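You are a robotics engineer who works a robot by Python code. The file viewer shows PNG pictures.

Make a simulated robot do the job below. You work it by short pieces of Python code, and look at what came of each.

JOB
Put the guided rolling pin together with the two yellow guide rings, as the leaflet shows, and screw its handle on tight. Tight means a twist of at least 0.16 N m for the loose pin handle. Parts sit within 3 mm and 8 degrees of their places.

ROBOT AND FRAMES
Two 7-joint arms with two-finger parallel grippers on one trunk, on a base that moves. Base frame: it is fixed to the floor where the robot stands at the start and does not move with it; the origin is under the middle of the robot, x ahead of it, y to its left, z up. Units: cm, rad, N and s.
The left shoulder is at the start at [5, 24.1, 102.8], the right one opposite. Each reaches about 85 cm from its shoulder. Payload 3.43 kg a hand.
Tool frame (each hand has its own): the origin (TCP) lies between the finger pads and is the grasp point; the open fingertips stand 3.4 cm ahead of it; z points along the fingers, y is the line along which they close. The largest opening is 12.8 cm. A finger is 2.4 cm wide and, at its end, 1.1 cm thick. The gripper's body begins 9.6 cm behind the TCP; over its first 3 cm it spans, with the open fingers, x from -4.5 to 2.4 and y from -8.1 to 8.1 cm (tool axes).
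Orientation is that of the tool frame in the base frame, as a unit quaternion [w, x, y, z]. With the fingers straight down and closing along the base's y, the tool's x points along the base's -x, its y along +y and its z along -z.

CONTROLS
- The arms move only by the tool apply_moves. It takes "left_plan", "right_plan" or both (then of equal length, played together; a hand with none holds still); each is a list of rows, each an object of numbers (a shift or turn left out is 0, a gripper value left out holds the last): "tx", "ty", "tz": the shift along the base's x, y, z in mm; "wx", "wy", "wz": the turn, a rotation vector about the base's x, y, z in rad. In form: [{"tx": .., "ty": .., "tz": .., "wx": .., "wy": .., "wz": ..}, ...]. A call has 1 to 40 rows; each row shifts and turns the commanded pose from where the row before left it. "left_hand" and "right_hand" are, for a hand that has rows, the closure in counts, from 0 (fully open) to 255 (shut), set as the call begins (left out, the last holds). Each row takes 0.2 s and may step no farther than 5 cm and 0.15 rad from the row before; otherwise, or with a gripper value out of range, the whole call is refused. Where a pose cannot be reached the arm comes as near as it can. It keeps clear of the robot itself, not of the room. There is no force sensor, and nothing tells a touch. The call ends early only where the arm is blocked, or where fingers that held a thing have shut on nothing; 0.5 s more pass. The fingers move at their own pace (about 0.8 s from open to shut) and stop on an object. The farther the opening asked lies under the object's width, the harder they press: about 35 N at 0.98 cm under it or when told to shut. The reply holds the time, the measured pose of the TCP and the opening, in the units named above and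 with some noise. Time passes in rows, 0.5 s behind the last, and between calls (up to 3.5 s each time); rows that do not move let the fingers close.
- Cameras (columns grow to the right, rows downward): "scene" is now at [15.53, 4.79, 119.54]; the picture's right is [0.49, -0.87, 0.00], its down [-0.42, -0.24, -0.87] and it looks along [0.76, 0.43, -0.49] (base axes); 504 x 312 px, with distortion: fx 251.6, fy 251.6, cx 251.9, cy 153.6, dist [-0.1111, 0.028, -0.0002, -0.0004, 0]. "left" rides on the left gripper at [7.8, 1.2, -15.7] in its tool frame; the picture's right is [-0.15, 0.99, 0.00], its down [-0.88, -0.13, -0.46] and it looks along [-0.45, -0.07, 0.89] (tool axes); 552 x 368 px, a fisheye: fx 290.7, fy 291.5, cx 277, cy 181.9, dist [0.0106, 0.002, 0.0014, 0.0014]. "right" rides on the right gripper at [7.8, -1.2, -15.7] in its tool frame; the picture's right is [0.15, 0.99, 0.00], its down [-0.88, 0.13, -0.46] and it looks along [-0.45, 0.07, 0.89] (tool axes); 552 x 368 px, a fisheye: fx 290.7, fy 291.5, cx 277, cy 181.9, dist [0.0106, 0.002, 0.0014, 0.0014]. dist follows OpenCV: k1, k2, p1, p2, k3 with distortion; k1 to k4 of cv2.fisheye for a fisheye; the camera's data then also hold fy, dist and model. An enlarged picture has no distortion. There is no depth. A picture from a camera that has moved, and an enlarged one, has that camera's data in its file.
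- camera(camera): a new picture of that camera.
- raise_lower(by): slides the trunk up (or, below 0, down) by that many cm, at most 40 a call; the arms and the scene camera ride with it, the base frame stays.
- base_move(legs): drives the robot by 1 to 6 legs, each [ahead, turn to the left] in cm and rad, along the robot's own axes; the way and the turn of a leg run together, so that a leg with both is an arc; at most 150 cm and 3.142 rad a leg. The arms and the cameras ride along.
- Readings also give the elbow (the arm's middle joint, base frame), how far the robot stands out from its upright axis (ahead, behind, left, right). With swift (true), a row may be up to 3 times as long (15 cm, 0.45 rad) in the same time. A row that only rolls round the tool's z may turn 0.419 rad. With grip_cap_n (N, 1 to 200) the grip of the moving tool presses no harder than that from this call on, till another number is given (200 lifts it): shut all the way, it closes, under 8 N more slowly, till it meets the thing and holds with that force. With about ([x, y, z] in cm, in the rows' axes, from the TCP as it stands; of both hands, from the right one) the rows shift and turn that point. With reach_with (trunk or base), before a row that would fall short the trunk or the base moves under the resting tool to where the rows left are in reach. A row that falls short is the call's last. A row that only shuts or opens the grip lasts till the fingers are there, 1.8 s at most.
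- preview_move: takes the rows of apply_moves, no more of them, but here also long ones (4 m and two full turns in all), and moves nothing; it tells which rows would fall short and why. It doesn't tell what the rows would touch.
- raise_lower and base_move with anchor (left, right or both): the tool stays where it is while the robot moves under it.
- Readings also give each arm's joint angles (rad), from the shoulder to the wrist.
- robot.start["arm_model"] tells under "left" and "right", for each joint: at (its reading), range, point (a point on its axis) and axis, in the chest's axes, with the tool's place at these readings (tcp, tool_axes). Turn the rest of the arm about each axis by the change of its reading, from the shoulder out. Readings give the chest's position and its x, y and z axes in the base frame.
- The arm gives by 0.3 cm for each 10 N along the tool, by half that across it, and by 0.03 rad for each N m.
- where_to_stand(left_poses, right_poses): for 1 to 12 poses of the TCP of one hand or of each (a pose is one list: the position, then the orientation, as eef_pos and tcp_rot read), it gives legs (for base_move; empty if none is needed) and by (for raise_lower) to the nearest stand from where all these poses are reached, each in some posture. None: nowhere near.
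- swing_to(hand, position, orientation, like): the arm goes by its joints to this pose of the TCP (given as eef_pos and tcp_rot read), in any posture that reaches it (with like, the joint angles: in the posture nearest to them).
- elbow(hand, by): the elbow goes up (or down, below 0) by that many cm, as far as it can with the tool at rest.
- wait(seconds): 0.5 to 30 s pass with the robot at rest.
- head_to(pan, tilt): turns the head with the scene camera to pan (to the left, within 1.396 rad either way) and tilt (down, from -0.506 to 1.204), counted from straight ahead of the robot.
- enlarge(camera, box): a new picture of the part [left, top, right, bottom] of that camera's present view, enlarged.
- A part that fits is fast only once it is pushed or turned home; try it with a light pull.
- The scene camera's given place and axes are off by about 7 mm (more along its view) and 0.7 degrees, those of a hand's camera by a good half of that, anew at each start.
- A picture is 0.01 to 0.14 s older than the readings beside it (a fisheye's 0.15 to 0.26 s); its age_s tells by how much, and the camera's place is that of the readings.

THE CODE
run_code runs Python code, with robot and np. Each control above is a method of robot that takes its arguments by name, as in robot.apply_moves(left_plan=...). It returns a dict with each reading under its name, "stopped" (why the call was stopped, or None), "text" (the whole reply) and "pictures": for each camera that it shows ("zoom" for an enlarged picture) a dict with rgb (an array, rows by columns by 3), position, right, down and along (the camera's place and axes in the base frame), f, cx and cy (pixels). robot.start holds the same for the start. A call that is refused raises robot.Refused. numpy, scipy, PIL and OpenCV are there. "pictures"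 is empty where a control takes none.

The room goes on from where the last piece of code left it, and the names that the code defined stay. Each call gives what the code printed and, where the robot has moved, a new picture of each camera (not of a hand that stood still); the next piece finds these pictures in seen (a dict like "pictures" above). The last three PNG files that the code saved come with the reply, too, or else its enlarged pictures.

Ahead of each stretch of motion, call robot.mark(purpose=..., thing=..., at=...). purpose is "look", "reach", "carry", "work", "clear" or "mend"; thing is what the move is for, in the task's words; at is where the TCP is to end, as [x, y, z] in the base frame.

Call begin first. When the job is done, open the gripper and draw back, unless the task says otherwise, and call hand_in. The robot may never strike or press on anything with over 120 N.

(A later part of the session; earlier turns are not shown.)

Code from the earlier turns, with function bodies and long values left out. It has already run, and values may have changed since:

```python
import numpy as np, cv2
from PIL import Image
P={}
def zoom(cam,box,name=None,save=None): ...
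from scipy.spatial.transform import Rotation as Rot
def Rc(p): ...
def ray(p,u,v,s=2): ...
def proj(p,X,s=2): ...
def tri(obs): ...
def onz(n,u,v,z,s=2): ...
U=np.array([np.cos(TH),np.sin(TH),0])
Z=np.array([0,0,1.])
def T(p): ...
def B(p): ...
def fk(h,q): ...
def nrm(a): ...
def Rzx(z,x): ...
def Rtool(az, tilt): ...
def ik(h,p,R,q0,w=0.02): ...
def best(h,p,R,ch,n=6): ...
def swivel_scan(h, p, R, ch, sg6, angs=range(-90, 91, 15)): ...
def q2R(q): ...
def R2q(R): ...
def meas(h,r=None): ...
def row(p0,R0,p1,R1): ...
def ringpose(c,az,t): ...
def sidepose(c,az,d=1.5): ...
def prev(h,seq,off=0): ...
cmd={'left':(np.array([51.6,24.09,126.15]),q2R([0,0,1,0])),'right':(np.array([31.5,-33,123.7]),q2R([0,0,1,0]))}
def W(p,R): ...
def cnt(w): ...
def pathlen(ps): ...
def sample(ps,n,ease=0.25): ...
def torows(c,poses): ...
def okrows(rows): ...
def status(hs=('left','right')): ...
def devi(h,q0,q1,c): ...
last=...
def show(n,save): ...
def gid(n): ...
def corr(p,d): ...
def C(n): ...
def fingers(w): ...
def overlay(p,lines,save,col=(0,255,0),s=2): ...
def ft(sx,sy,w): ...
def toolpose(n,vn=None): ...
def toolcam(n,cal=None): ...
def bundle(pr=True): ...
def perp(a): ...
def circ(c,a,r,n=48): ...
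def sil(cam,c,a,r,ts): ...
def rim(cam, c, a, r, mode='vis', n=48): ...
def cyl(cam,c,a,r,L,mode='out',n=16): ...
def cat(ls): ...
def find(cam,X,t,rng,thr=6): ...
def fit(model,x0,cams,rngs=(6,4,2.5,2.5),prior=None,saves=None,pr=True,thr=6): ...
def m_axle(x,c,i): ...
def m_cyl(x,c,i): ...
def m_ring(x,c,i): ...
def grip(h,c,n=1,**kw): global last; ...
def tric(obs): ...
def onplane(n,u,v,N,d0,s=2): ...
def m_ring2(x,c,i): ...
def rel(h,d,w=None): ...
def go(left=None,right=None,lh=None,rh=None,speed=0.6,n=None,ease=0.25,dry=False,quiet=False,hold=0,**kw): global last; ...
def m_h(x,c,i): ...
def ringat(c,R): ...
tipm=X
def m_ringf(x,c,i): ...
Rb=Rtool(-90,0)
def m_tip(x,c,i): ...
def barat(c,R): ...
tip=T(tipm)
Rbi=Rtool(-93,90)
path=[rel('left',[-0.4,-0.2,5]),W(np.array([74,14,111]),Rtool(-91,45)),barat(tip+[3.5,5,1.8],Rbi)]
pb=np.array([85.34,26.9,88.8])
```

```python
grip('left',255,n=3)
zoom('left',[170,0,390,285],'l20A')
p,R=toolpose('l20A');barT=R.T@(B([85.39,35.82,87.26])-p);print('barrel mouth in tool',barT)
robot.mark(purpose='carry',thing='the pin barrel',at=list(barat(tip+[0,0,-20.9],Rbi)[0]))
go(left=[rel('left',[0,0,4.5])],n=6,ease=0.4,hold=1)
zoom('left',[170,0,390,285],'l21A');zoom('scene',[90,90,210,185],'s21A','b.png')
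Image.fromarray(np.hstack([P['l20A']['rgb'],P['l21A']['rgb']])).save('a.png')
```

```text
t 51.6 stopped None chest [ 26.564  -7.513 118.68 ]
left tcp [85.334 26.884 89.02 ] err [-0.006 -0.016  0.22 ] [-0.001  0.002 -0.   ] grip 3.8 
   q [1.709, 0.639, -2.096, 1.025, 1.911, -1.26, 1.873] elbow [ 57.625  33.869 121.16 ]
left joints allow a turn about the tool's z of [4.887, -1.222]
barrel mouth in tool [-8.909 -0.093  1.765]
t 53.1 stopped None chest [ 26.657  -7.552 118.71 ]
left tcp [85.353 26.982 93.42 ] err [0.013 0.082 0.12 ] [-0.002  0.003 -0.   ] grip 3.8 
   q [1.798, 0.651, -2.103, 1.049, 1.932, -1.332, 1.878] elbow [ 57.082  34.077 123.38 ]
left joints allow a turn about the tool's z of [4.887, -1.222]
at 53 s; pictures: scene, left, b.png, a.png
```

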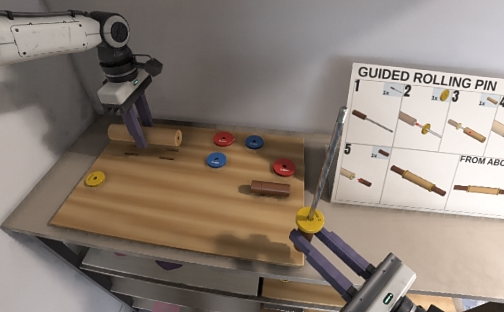

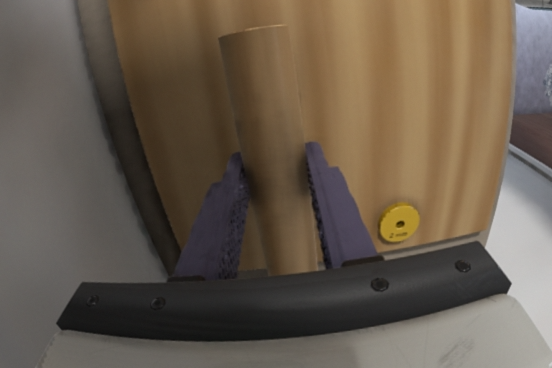

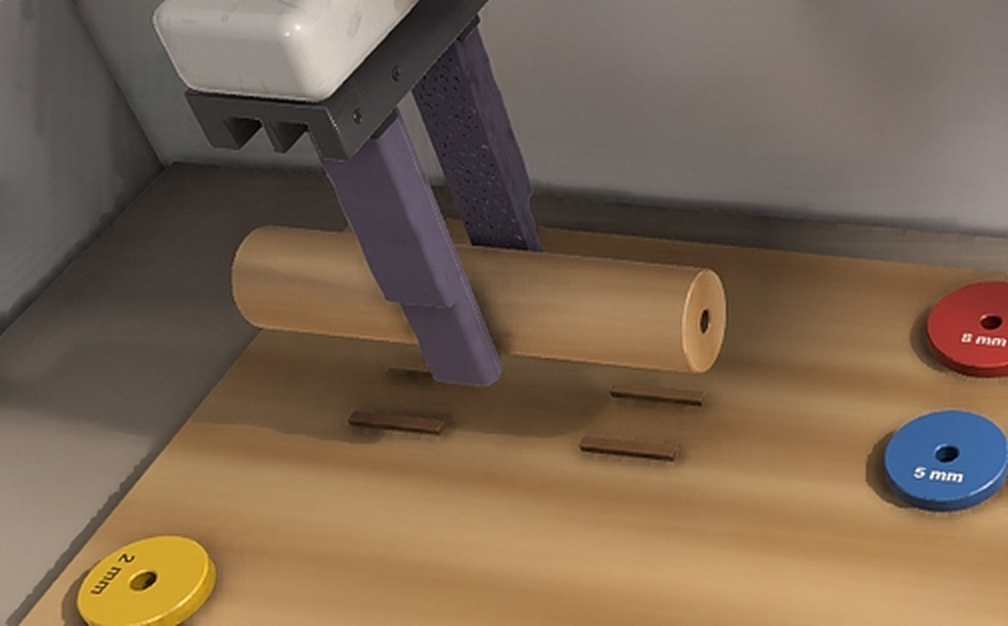

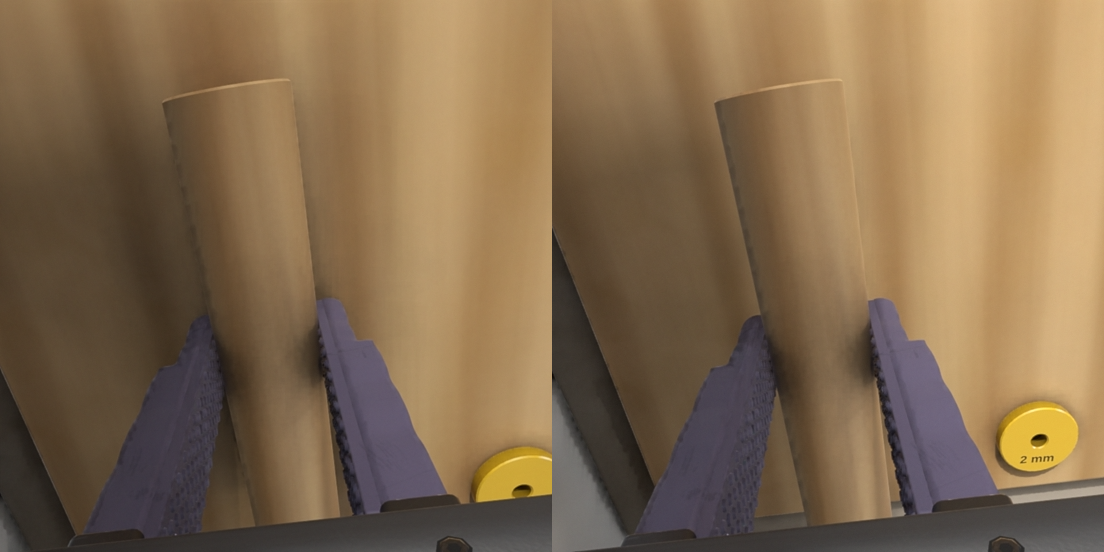

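```python
P['l21']=seen['left'];c,d=ray(toolcam('l21'),250,258,1);Xt=c+d*(-10.4-c[0])/d[0];print(Xt)
tip=T(tipm)+[0.1,0.08,0.05]
pre=W(tip-Rbi@Xt,Rbi);print('mouth offset',T(pre[0]+pre[1]@barT)-tip)
path=[W(np.array([74,14,111]),Rtool(-91,45)),pre]
go(left=path,speed=0.5,ease=0.3,dry=True)
if go(left=path,speed=0.45,ease=0.3,hold=2):
    zoom('left',[170,0,390,285],'l22A','a.png');zoom('left',[205,200,335,290],'l22t','b.png');zoom('scene',[215,0,385,150],'s22A','c.png')
    zoom('scene',[320,95,370,135],'s22t');zoom('scene',[270,95,380,250],'s22B');zoom('left',[30,80,260,300],'l22B');zoom('right',[200,0,400,250],'r22A')
```

```text
[-10.4    -4.237   5.745]
mouth offset [-3.93   4.191  1.491]
23 every row is in reach
t 58.6 stopped None chest [ 26.645  -7.559 118.68 ]
left tcp [ 60.703  -6.165 128.3  ] err [ 0.028 -0.072  0.076] [ 0.007 -0.    -0.001] grip 3.8 
   q [1.372, 1.004, -0.979, 2.178, 2.606, -0.6, 2.358] elbow [ 49.411  41.852 116.41 ]
left joints allow a turn about the tool's z of [5.934, -0.873]
at 59 s; pictures: scene, left, a.png, b.png, c.png
```

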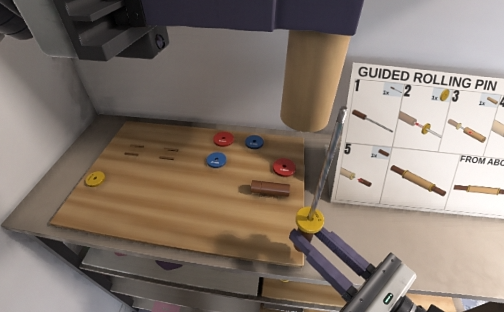

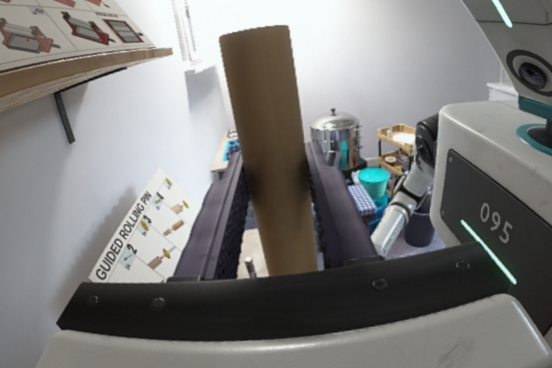

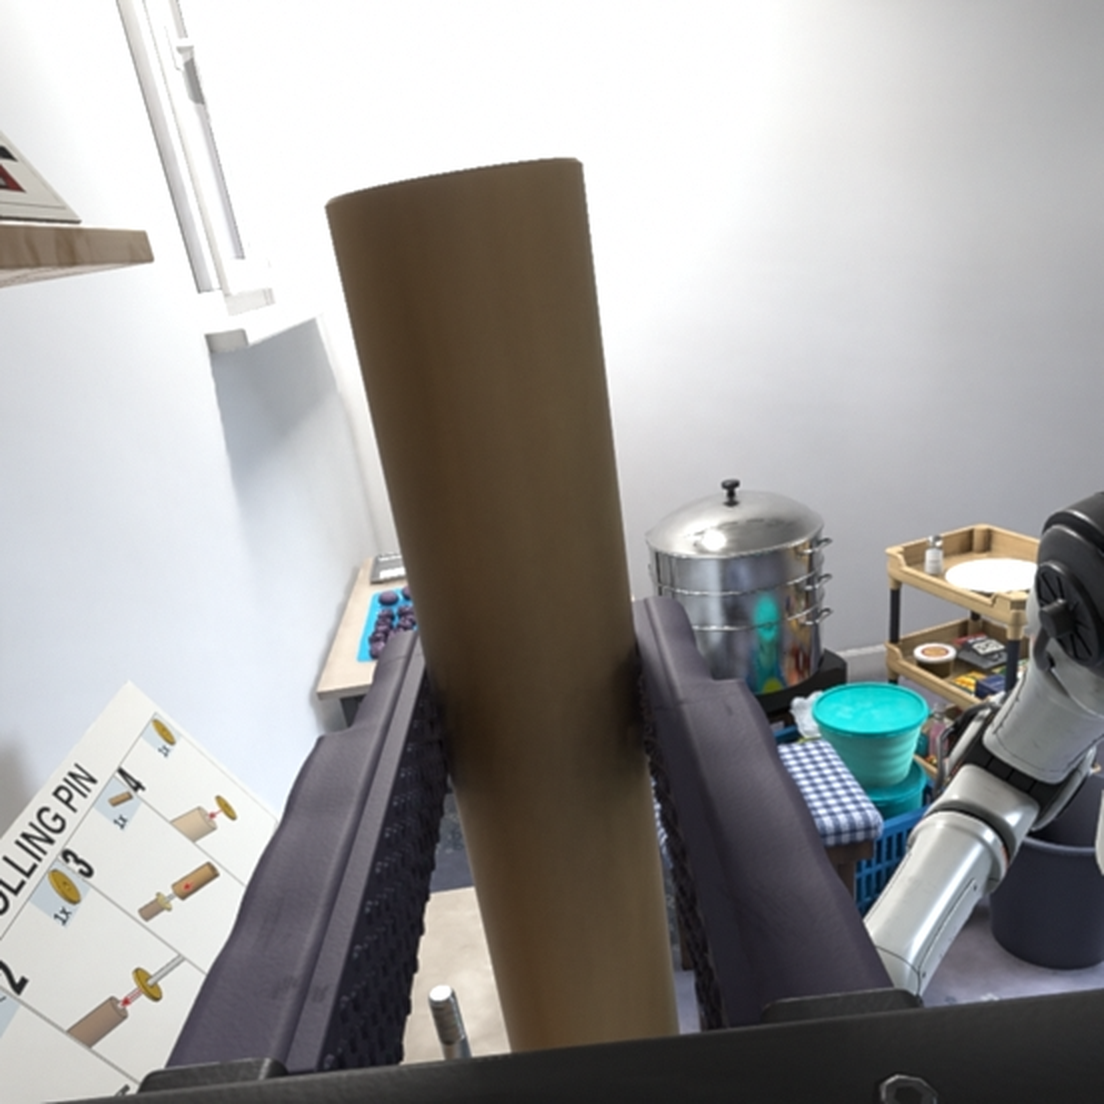

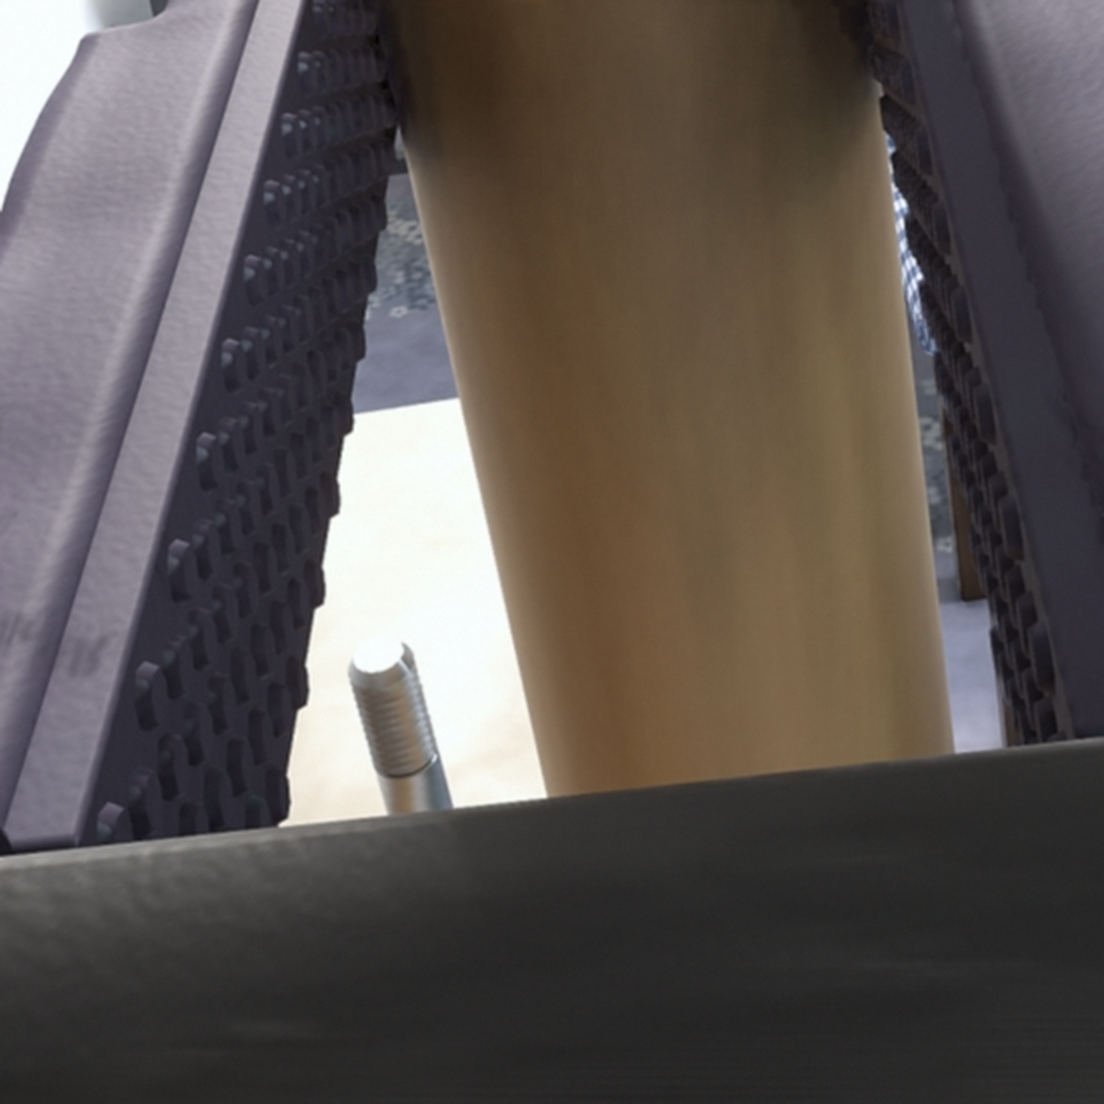

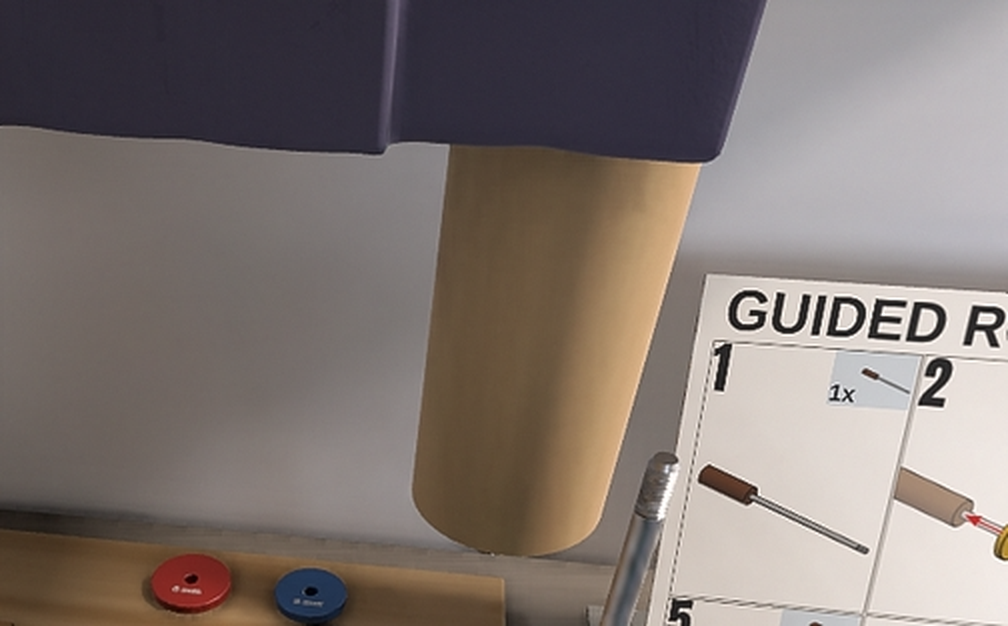

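```python
zoom('scene',[270,30,365,140],'s22C');zoom('scene',[285,200,335,240],'s22r')
def m_bar(x,c,i):
    p=B(x[:3]);a=B(nrm([x[3],x[4],1]));r=x[5]
    if c['f']==P[BN[0]]['f']: return [sil(c,p,a,r,np.r_[np.linspace(1.5,6.5,10),np.linspace(11.5,17.6,14)]),rim(c,p+a*(x[6]-0.05),a,r-0.02,'out')]
    if c['f']==P[BN[1]]['f']: return [sil(c,p,a,r,np.linspace(1.5,6.5,10))]
    return [sil(c,p,a,r,np.linspace(0.2,6.5,25)),rim(c,p+0.06*a,-a,r,'out',72)]
BN=['l22A','l22t','s22C']
p,R=toolpose('l22A');a=T(R[:,0])
xb=fit(m_bar,np.r_[T(p+R@barT),a[0],a[1],2.0,18],[C(n) for n in BN],rngs=(10,6,3,2),saves={0:'a.png',2:'b.png'})
X,e=tric([('l22t',379,656),('s22A',665,458)]);print(T(X),e)
def m_tip3(x,c,i): return [rim(c,B(x),Z,0.295,'all',24)]
xt=fit(m_tip3,T(X),[C('s22t'),C('l22t')],rngs=(4,3,2),saves={0:'c.png'})
xr1=fit(lambda x,c,i:[rim(c,B([x[0],x[1],xt[2]-20.9]),Z,2.135,'all')],[64.65,-12.3],[C('s22r')],rngs=(10,6,3,2))
print('shelf corner',T(tric([('l22A',153,261),('s2sh',855,248)])[0]),T(tric([('l22A',146,232),('s2sh',861,205)])[0]),'leaflet foot',T(tric([('l22A',80,221),('s2sh',735,187)])[0]))
```

```text
x [ 60.502  -7.861 119.187  -0.     -0.006   1.995  18.02 ] sd [0.003 0.003 0.005 0.    0.001 0.001 0.006] med 0.06 [69, 19, 82]
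[ 64.688 -12.02  117.734] [0.024 0.024]
x [ 64.712 -12.07  117.743] sd [0.007 0.003 0.005] med 0.19 [24, 13]
x [ 64.778 -12.279] sd [0.003 0.003] med 0.42 [42]
shelf corner [ 79.657 -55.494 138.121] [ 79.496 -55.291 139.661] leaflet foot [ 81.291 -50.408 140.367]
at 59 s; pictures: a.png, b.png, c.png
```

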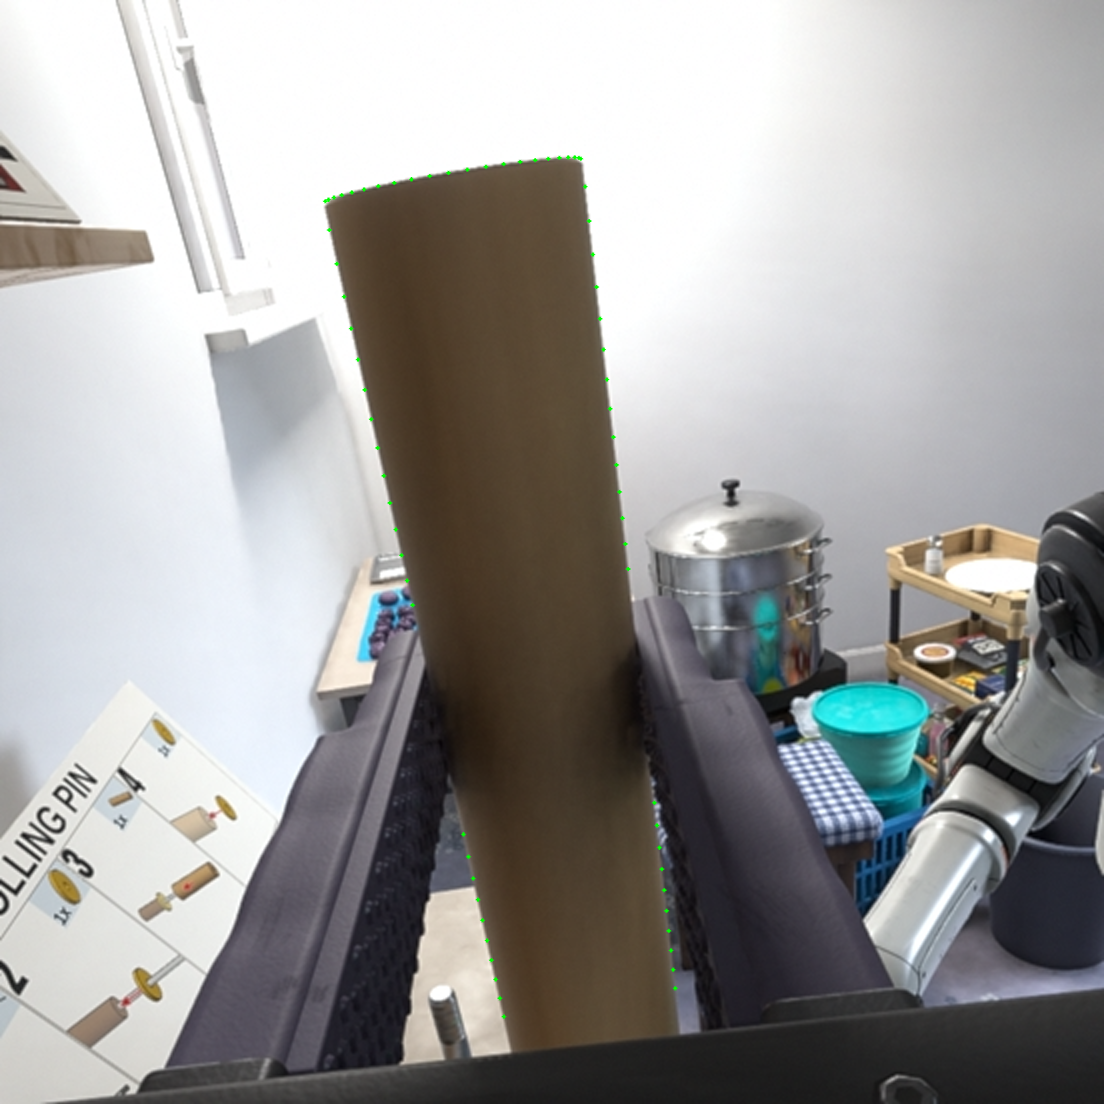

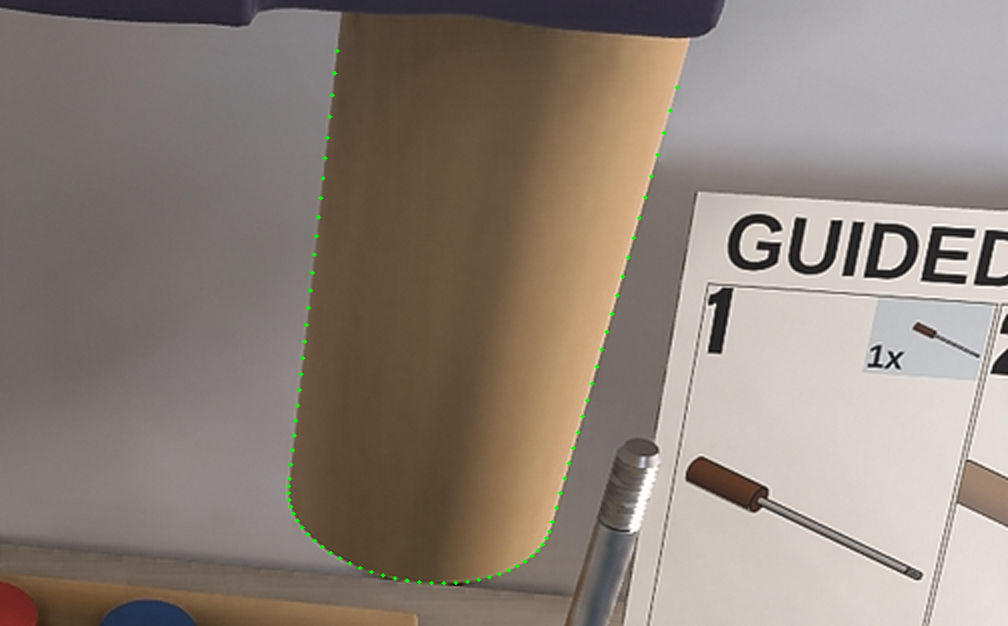

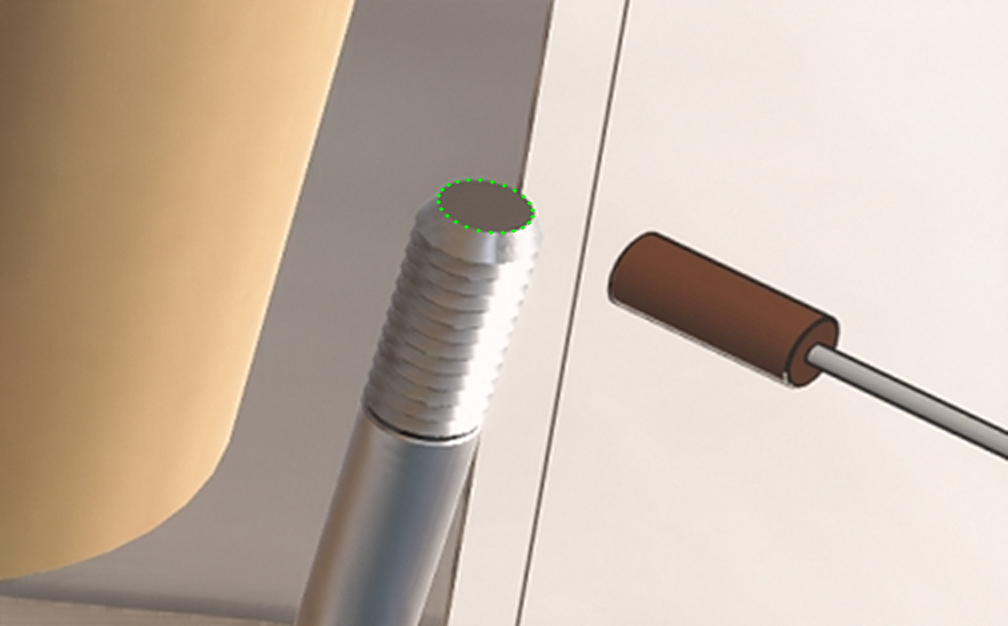

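```python
def about(h,pt,d,w=(0,0,0)):
    p,R=cmd[h];Q=Rot.from_rotvec(B(w)).as_matrix();c=B(pt);return (c+Q@(p-c)+B(d),Q@R)
rod=nrm([xt[0]-xr1[0],xt[1]-xr1[1],20.9]);w=np.cross(nrm([xb[3],xb[4],1]),rod);d=xt+[0,0,0.35]-xb[:3];print(rod,w,d)
p,R=toolpose('l22A');barT=R.T@(B(xb[:3])-p);barA=R.T@B(nrm([xb[3],xb[4],1]));print(barT,barA)
go(left=[about('left',xb[:3],d*[.8,.8,.5],w*.8),about('left',xb[:3],d,w)],n=6,ease=0.4,hold=3)
zoom('left',[170,0,390,285],'l23A');zoom('left',[205,200,335,290],'l23t');zoom('scene',[305,30,400,150],'s23C');zoom('scene',[305,100,370,160],'s23t');zoom('scene',[285,200,335,240],'s23r')
BN=['l23A','l23t','s23C'];p,R=toolpose('l23A');a=T(R@barA);print('by arm',T(p+R@barT),a)
pri=lambda x:np.array([(x[5]-1.995)/0.001,(x[6]-18.02)/0.01])
xb=fit(m_bar,np.r_[T(p+R@barT),a[0],a[1],1.995,18.02],[C(n) for n in BN],rngs=(10,6,3,2),saves={2:'a.png'},prior=pri)
xb1=fit(m_bar,xb,[C('s23C')],rngs=(3,2),prior=pri)
def m_rod(x,c,i): return [sil(c,B([xt[0],x[0],xt[2]]),-B(rod),x[1],np.linspace(2.2,6,20))]
xv=fit(m_rod,[xt[1],0.4],[C('s23t')],rngs=(8,4,2),saves={0:'b.png'})
xr2=fit(lambda x,c,i:[rim(c,B([x[0],x[1],xt[2]-20.9]),Z,2.135,'all')],xr1,[C('s23r')],rngs=(6,3,2))
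```

```text
[-0.003  0.01   1.   ] [-0.016 -0.003 -0.   ] [ 4.209 -4.209 -1.094]
[-9.028 -0.013  1.668] [1.    0.002 0.   ]
t 60.5 stopped None chest [ 26.741  -7.347 118.58 ]
left tcp [ 64.859 -10.219 127.15 ] err [ 0.001 -0.057  0.048] [ 0.006 -0.     0.001] grip 3.8 
   q [1.358, 0.812, -1.025, 2.025, 2.491, -0.59, 2.353] elbow [ 53.803  37.988 114.76 ]
left joints allow a turn about the tool's z of [5.76, -0.873]
by arm [ 64.853 -12.166 118.066] [-0.007  0.01   1.   ]
x [ 64.85  -12.021 118.049  -0.007   0.007   1.995  18.024] sd [0.003 0.004 0.004 0.    0.001 0.    0.004] med 0.24 [69, 20, 82]
x [ 64.914 -12.05  118.018  -0.018   0.014   1.995  18.02 ] sd [0.035 0.011 0.02  0.008 0.002 0.    0.005] med 0.02 [82]
x [-12.074   0.404] sd [0.002 0.002] med 0.01 [40]
x [ 64.786 -12.28 ] sd [0.003 0.003] med 0.44 [42]
at 61 s; pictures: scene, right, left, a.png, b.png
```

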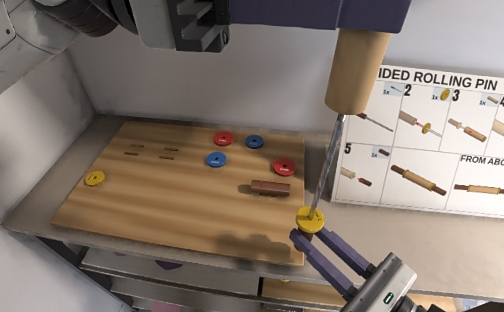

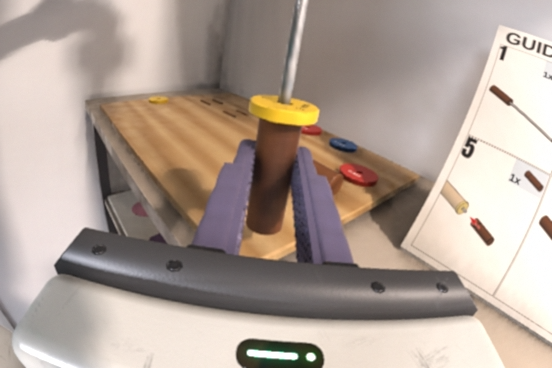

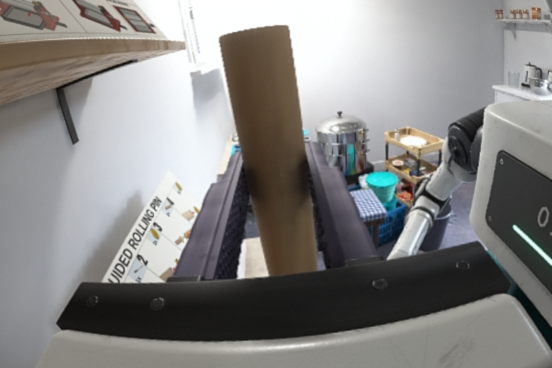

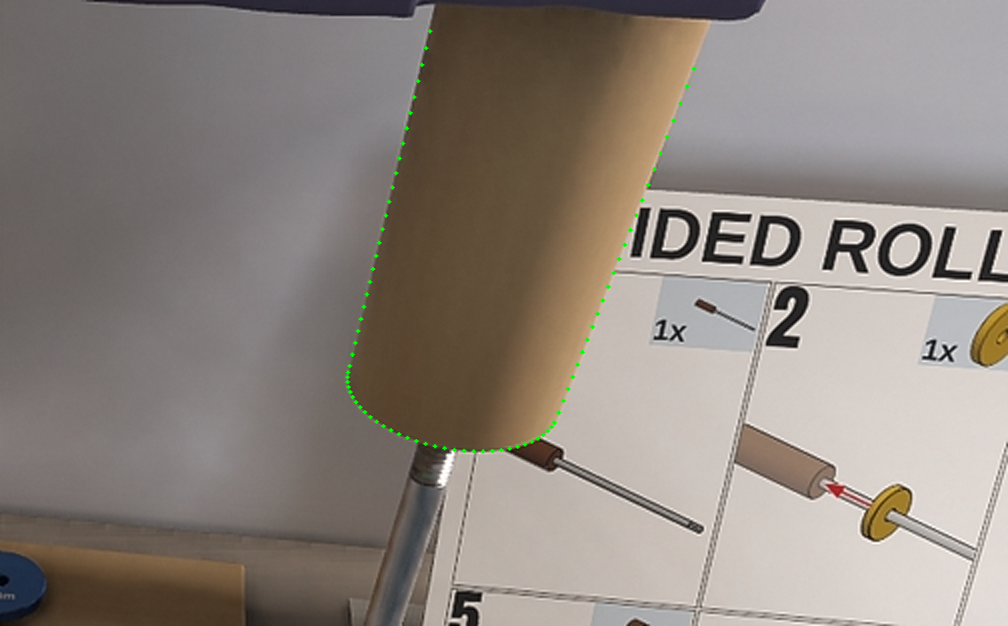

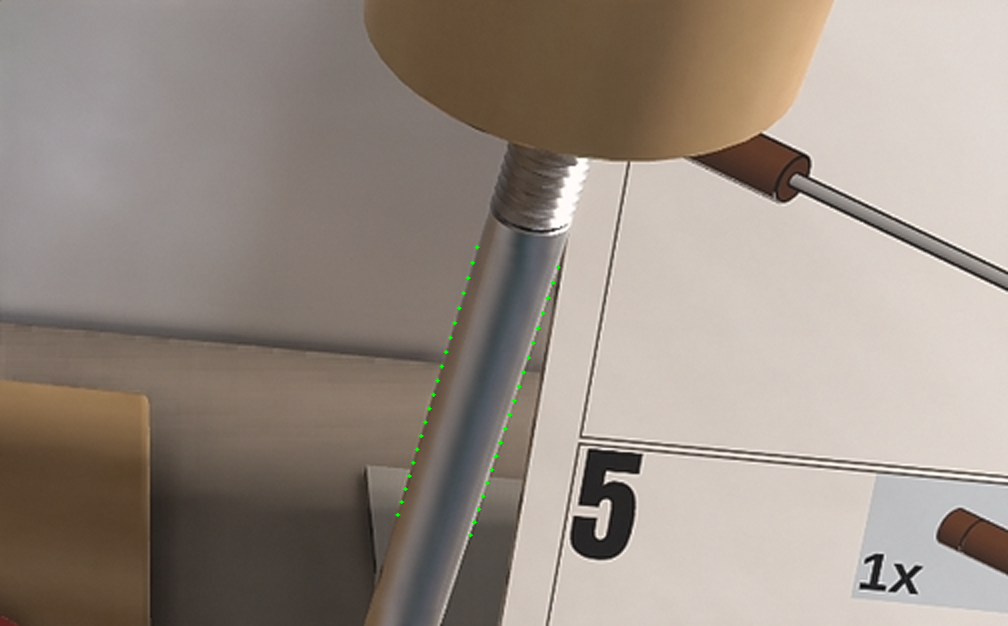

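```python
d=np.array([-0.13,-0.045,0])
go(left=[rel('left',d+[0,0,-0.1]),rel('left',d+[0,0,-0.9])],n=6,ease=0.4,hold=1)
def checkbar(k,save=True):
    global BN
    zoom('left',[170,0,390,285],f'l{k}A');zoom('left',[205,200,335,290],f'l{k}t');zoom('scene',[305,30,400,150],f's{k}C');zoom('scene',[305,100,370,160],f's{k}t');zoom('scene',[285,200,335,240],f's{k}r')
    BN=[f'l{k}A',f'l{k}t',f's{k}C'];p,R=toolpose(BN[0]);a=T(R@barA);print('by arm',T(p+R@barT),a)
    xb=fit(m_bar,np.r_[T(p+R@barT),a[0],a[1],1.995,18.02],[C(n) for n in BN],rngs=(10,6,3,2),saves={2:'a.png'},prior=pri)
    xv=fit(lambda x,c,i:[sil(c,B([xt[0],x[0],xt[2]]),-B(rod),x[1],np.linspace(3.2,7,20))],[xt[1],0.4],[C(f's{k}t')],rngs=(8,4,2),saves={0:'b.png'})
    xr2=fit(lambda x,c,i:[rim(c,B([x[0],x[1],xt[2]-20.9]),Z,2.135,'all')],xr1,[C(f's{k}r')],rngs=(6,3,2))
    return xb
xb=checkbar(24);status(['right'])
```

```text
t 62.1 stopped None chest [ 26.741  -7.347 118.58 ]
left tcp [ 64.817 -10.289 126.23 ] err [ 0.089 -0.083  0.028] [ 0.008 -0.001 -0.005] grip 3.8 
   q [1.333, 0.817, -1.025, 2.037, 2.485, -0.583, 2.335] elbow [ 54.106  37.989 114.35 ]
left joints allow a turn about the tool's z of [5.76, -0.873]
by arm [ 64.764 -12.113 117.162] [-0.007  0.01   1.   ]
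x [ 64.759 -12.095 117.154  -0.007   0.01    1.995  18.024] sd [0.003 0.004 0.004 0.    0.001 0.    0.004] med 0.24 [70, 20, 83]
x [-12.072   0.403] sd [0.002 0.002] med 0.04 [40]
x [ 64.785 -12.279] sd [0.003 0.003] med 0.42 [42]
t 62.1 stopped None chest [ 26.741  -7.347 118.58 ]
right tcp [ 63.108 -13.479  92.94 ] err [ 0.013  0.082 -0.06 ] [-0.001  0.003 -0.003] grip 2.66 
   q [-0.293, 0.775, -0.569, 2.244, -2.878, -0.045, 0.159] elbow [ 26.749 -52.528  96.16 ]
left joints allow a turn about the tool's z of [5.76, -0.873]
at 62 s; pictures: scene, left, a.png, b.png
```

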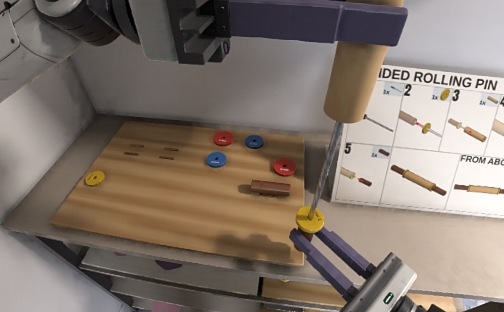

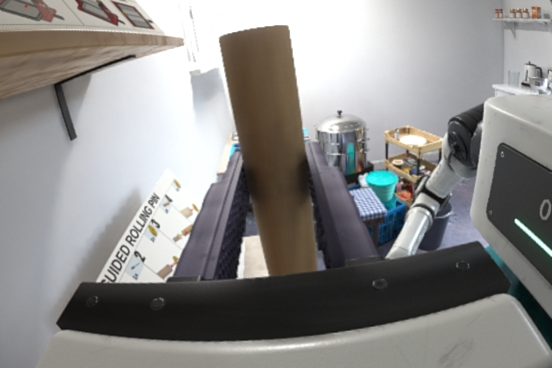

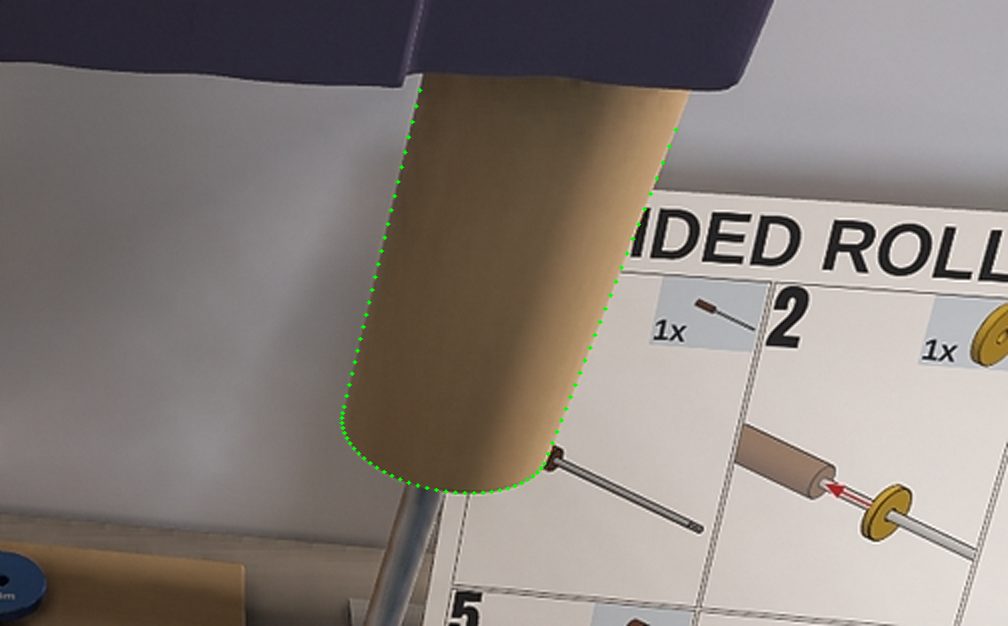

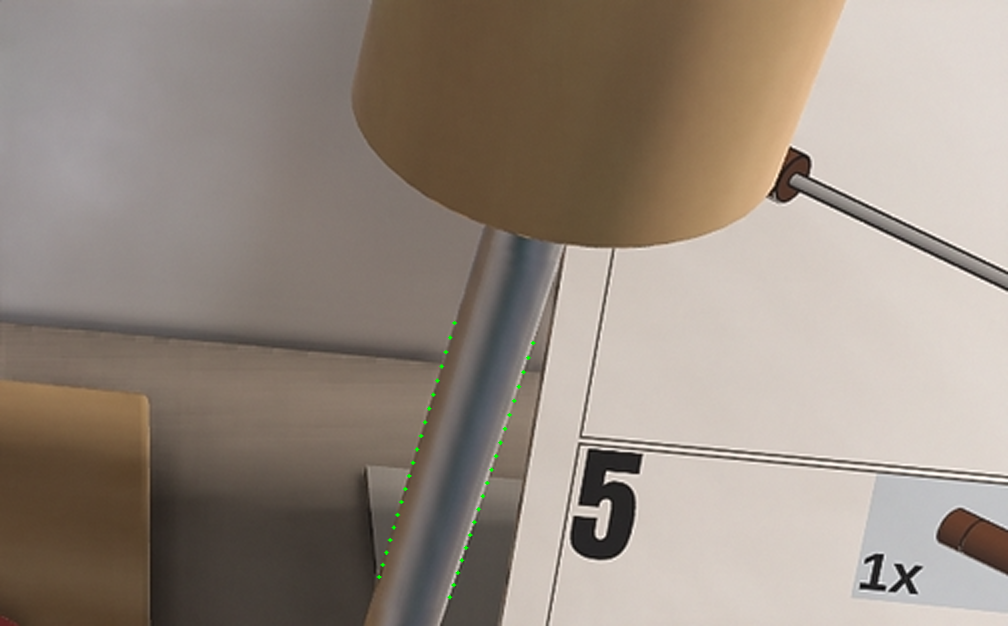

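```python
d=-rod*(xb[2]-(xt[2]-20.9)-0.05)+[-0.03,0,0];print(d)
path=[rel('left',d)]
go(left=path,dry=True)
go(left=path,n=17,ease=0.35,hold=1)
zoom('right',[200,0,380,170],'r25A','a.png');zoom('scene',[270,95,380,250],'s25B','b.png');zoom('scene',[305,95,375,150],'s25t','c.png');status(['right'])
```

```text
[  0.035  -0.202 -20.26 ]
7 every row is in reach
t 65.8 stopped None chest [ 26.741  -7.347 118.58 ]
left tcp [ 64.79 -10.48 106.22] err [ 0.027 -0.071  0.278] [ 0.003  0.008 -0.003] grip 3.8 
   q [0.759, 0.777, -1.0, 1.976, 2.428, -0.646, 1.813] elbow [ 48.321  37.093 102.33 ]
left joints allow a turn about the tool's z of [5.236, -1.571]
t 65.8 stopped None chest [ 26.741  -7.347 118.58 ]
right tcp [ 63.18  -13.553  92.82 ] err [ 0.085  0.008 -0.18 ] [-0.003  0.006 -0.005] grip 2.66 
   q [-0.295, 0.773, -0.567, 2.241, -2.88, -0.044, 0.159] elbow [ 26.749 -52.528  96.16 ]
left joints allow a turn about the tool's z of [5.236, -1.571]
at 66 s; pictures: scene, right, left, a.png, b.png, c.png
```

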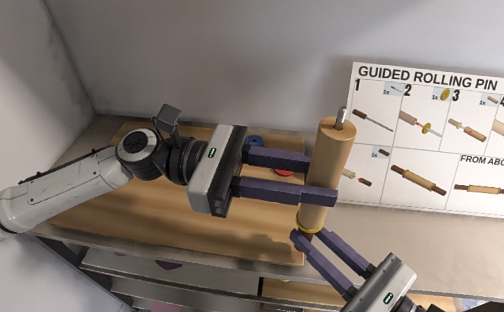

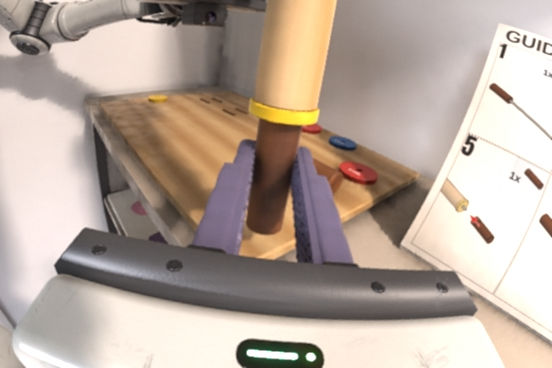

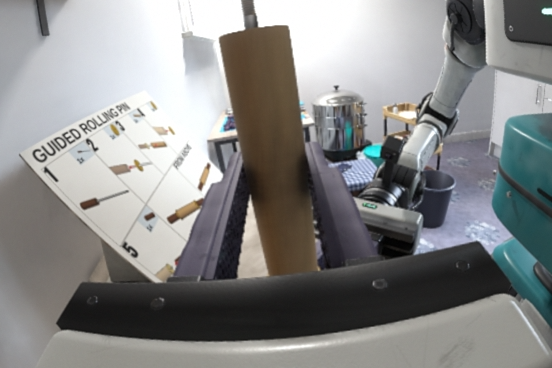

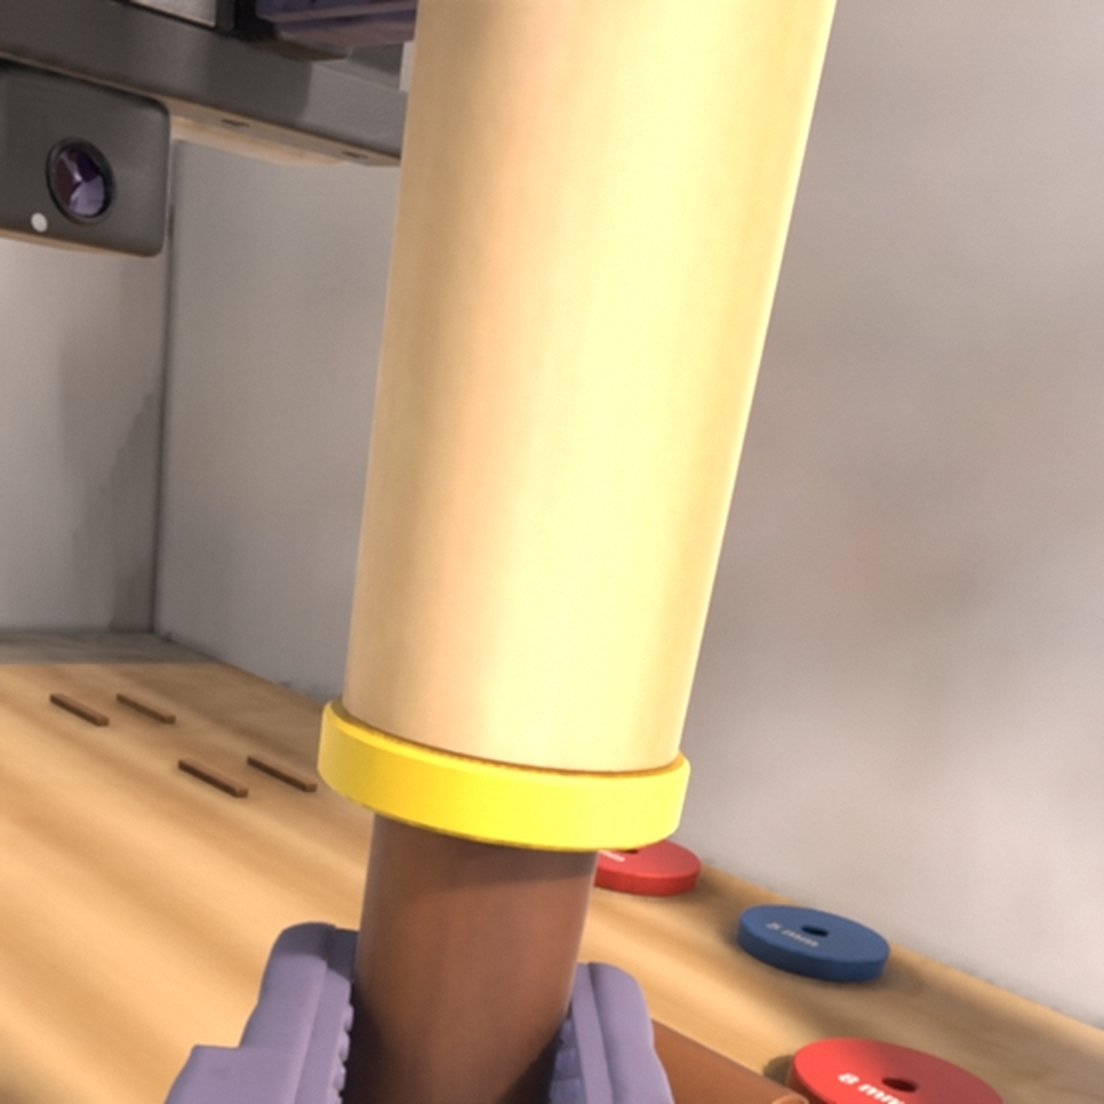

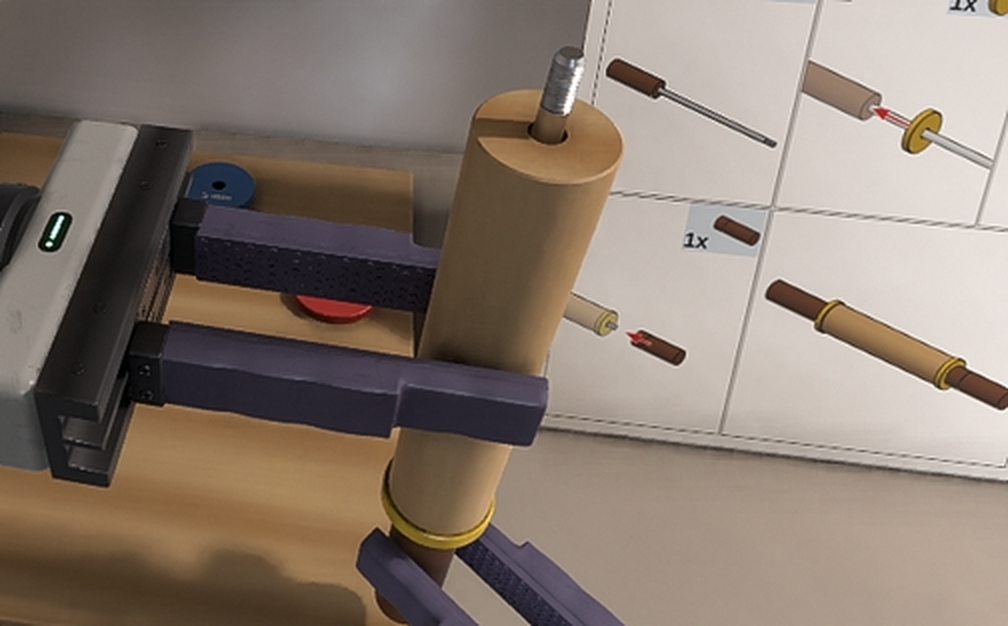

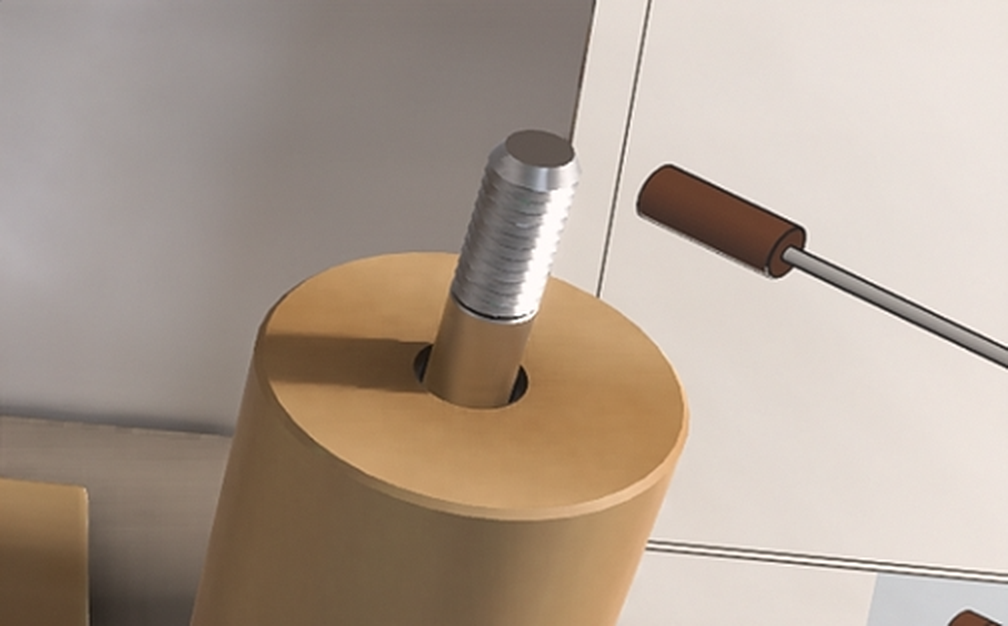

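```python
X1=np.array([1.,0,0])
def m_hh(x,c,i): return [sil(c,np.array([x[0],x[1],x[2]]),-X1,1.4,np.linspace(.3,1.8,8)),rim(c,np.array([x[0]-0.06,x[1],x[2]]),X1,1.4,'out'),rim(c,np.array([x[0]-8.34,x[1],x[2]]),-X1,1.4,'out'),sil(c,np.array([x[0],x[1],x[2]]),-X1,1.4,np.linspace(6,8,8))]
xh=fit(m_hh,[3.3,0,2.1],[toolcam('r8A')],rngs=(8,5,3,2))
def m_rr(x,c,i):
    p=np.array([x[0],x[1],x[2]]);return [rim(c,p-0.74*X1,-X1,2.2,'out',96),sil(c,p,-X1,2.2,np.linspace(.15,.65,6))]
for n in('r15A','r22A','r25A'): xq=fit(m_rr,[xh[0]+0.8,0,xh[2]],[toolcam(n)],rngs=(10,6,3,2),prior=lambda x:np.array([(x[2]-xh[2])/0.005]),saves={0:'a.png'})
xq2=fit(lambda x,c,i:[rim(c,np.array([x[0]+0.06,xq[1],xh[2]]),-X1,2.0,'out',96)],[xq[0]],[toolcam('r25A')],rngs=(5,3,2),saves={0:'b.png'})
xtop=fit(lambda x,c,i:[rim(c,B(x),Z,1.93,'all'),rim(c,B(x)-0.07*Z,Z,2.0,'out'),sil(c,B(x),-Z,2.0,np.linspace(.3,3,12))],[64.75,-12.1,115.1],[C('s25t')],rngs=(12,6,3,2),saves={0:'c.png'})
print('tip',T(onplane('s25t',540,148,U,xtop[0])))
```

```text
x [3.249 0.015 2.416] sd [0.012 0.003 0.017] med 0.25 [69]
x [4.094 0.068 2.416] sd [0.006 0.004 0.002] med 0.46 [21]
x [4.298 0.134 2.416] sd [0.003 0.006 0.002] med 0.18 [50]
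x [4.3   0.087 2.416] sd [0.002 0.004 0.002] med 0.28 [55]
x [4.345] sd [0.002] med 0.23 [45]
x [ 64.825 -12.1   115.005] sd [0.018 0.006 0.013] med 0.27 [88]
tip [ 64.825 -12.064 117.56 ]
at 66 s; pictures: a.png, b.png, c.png
```

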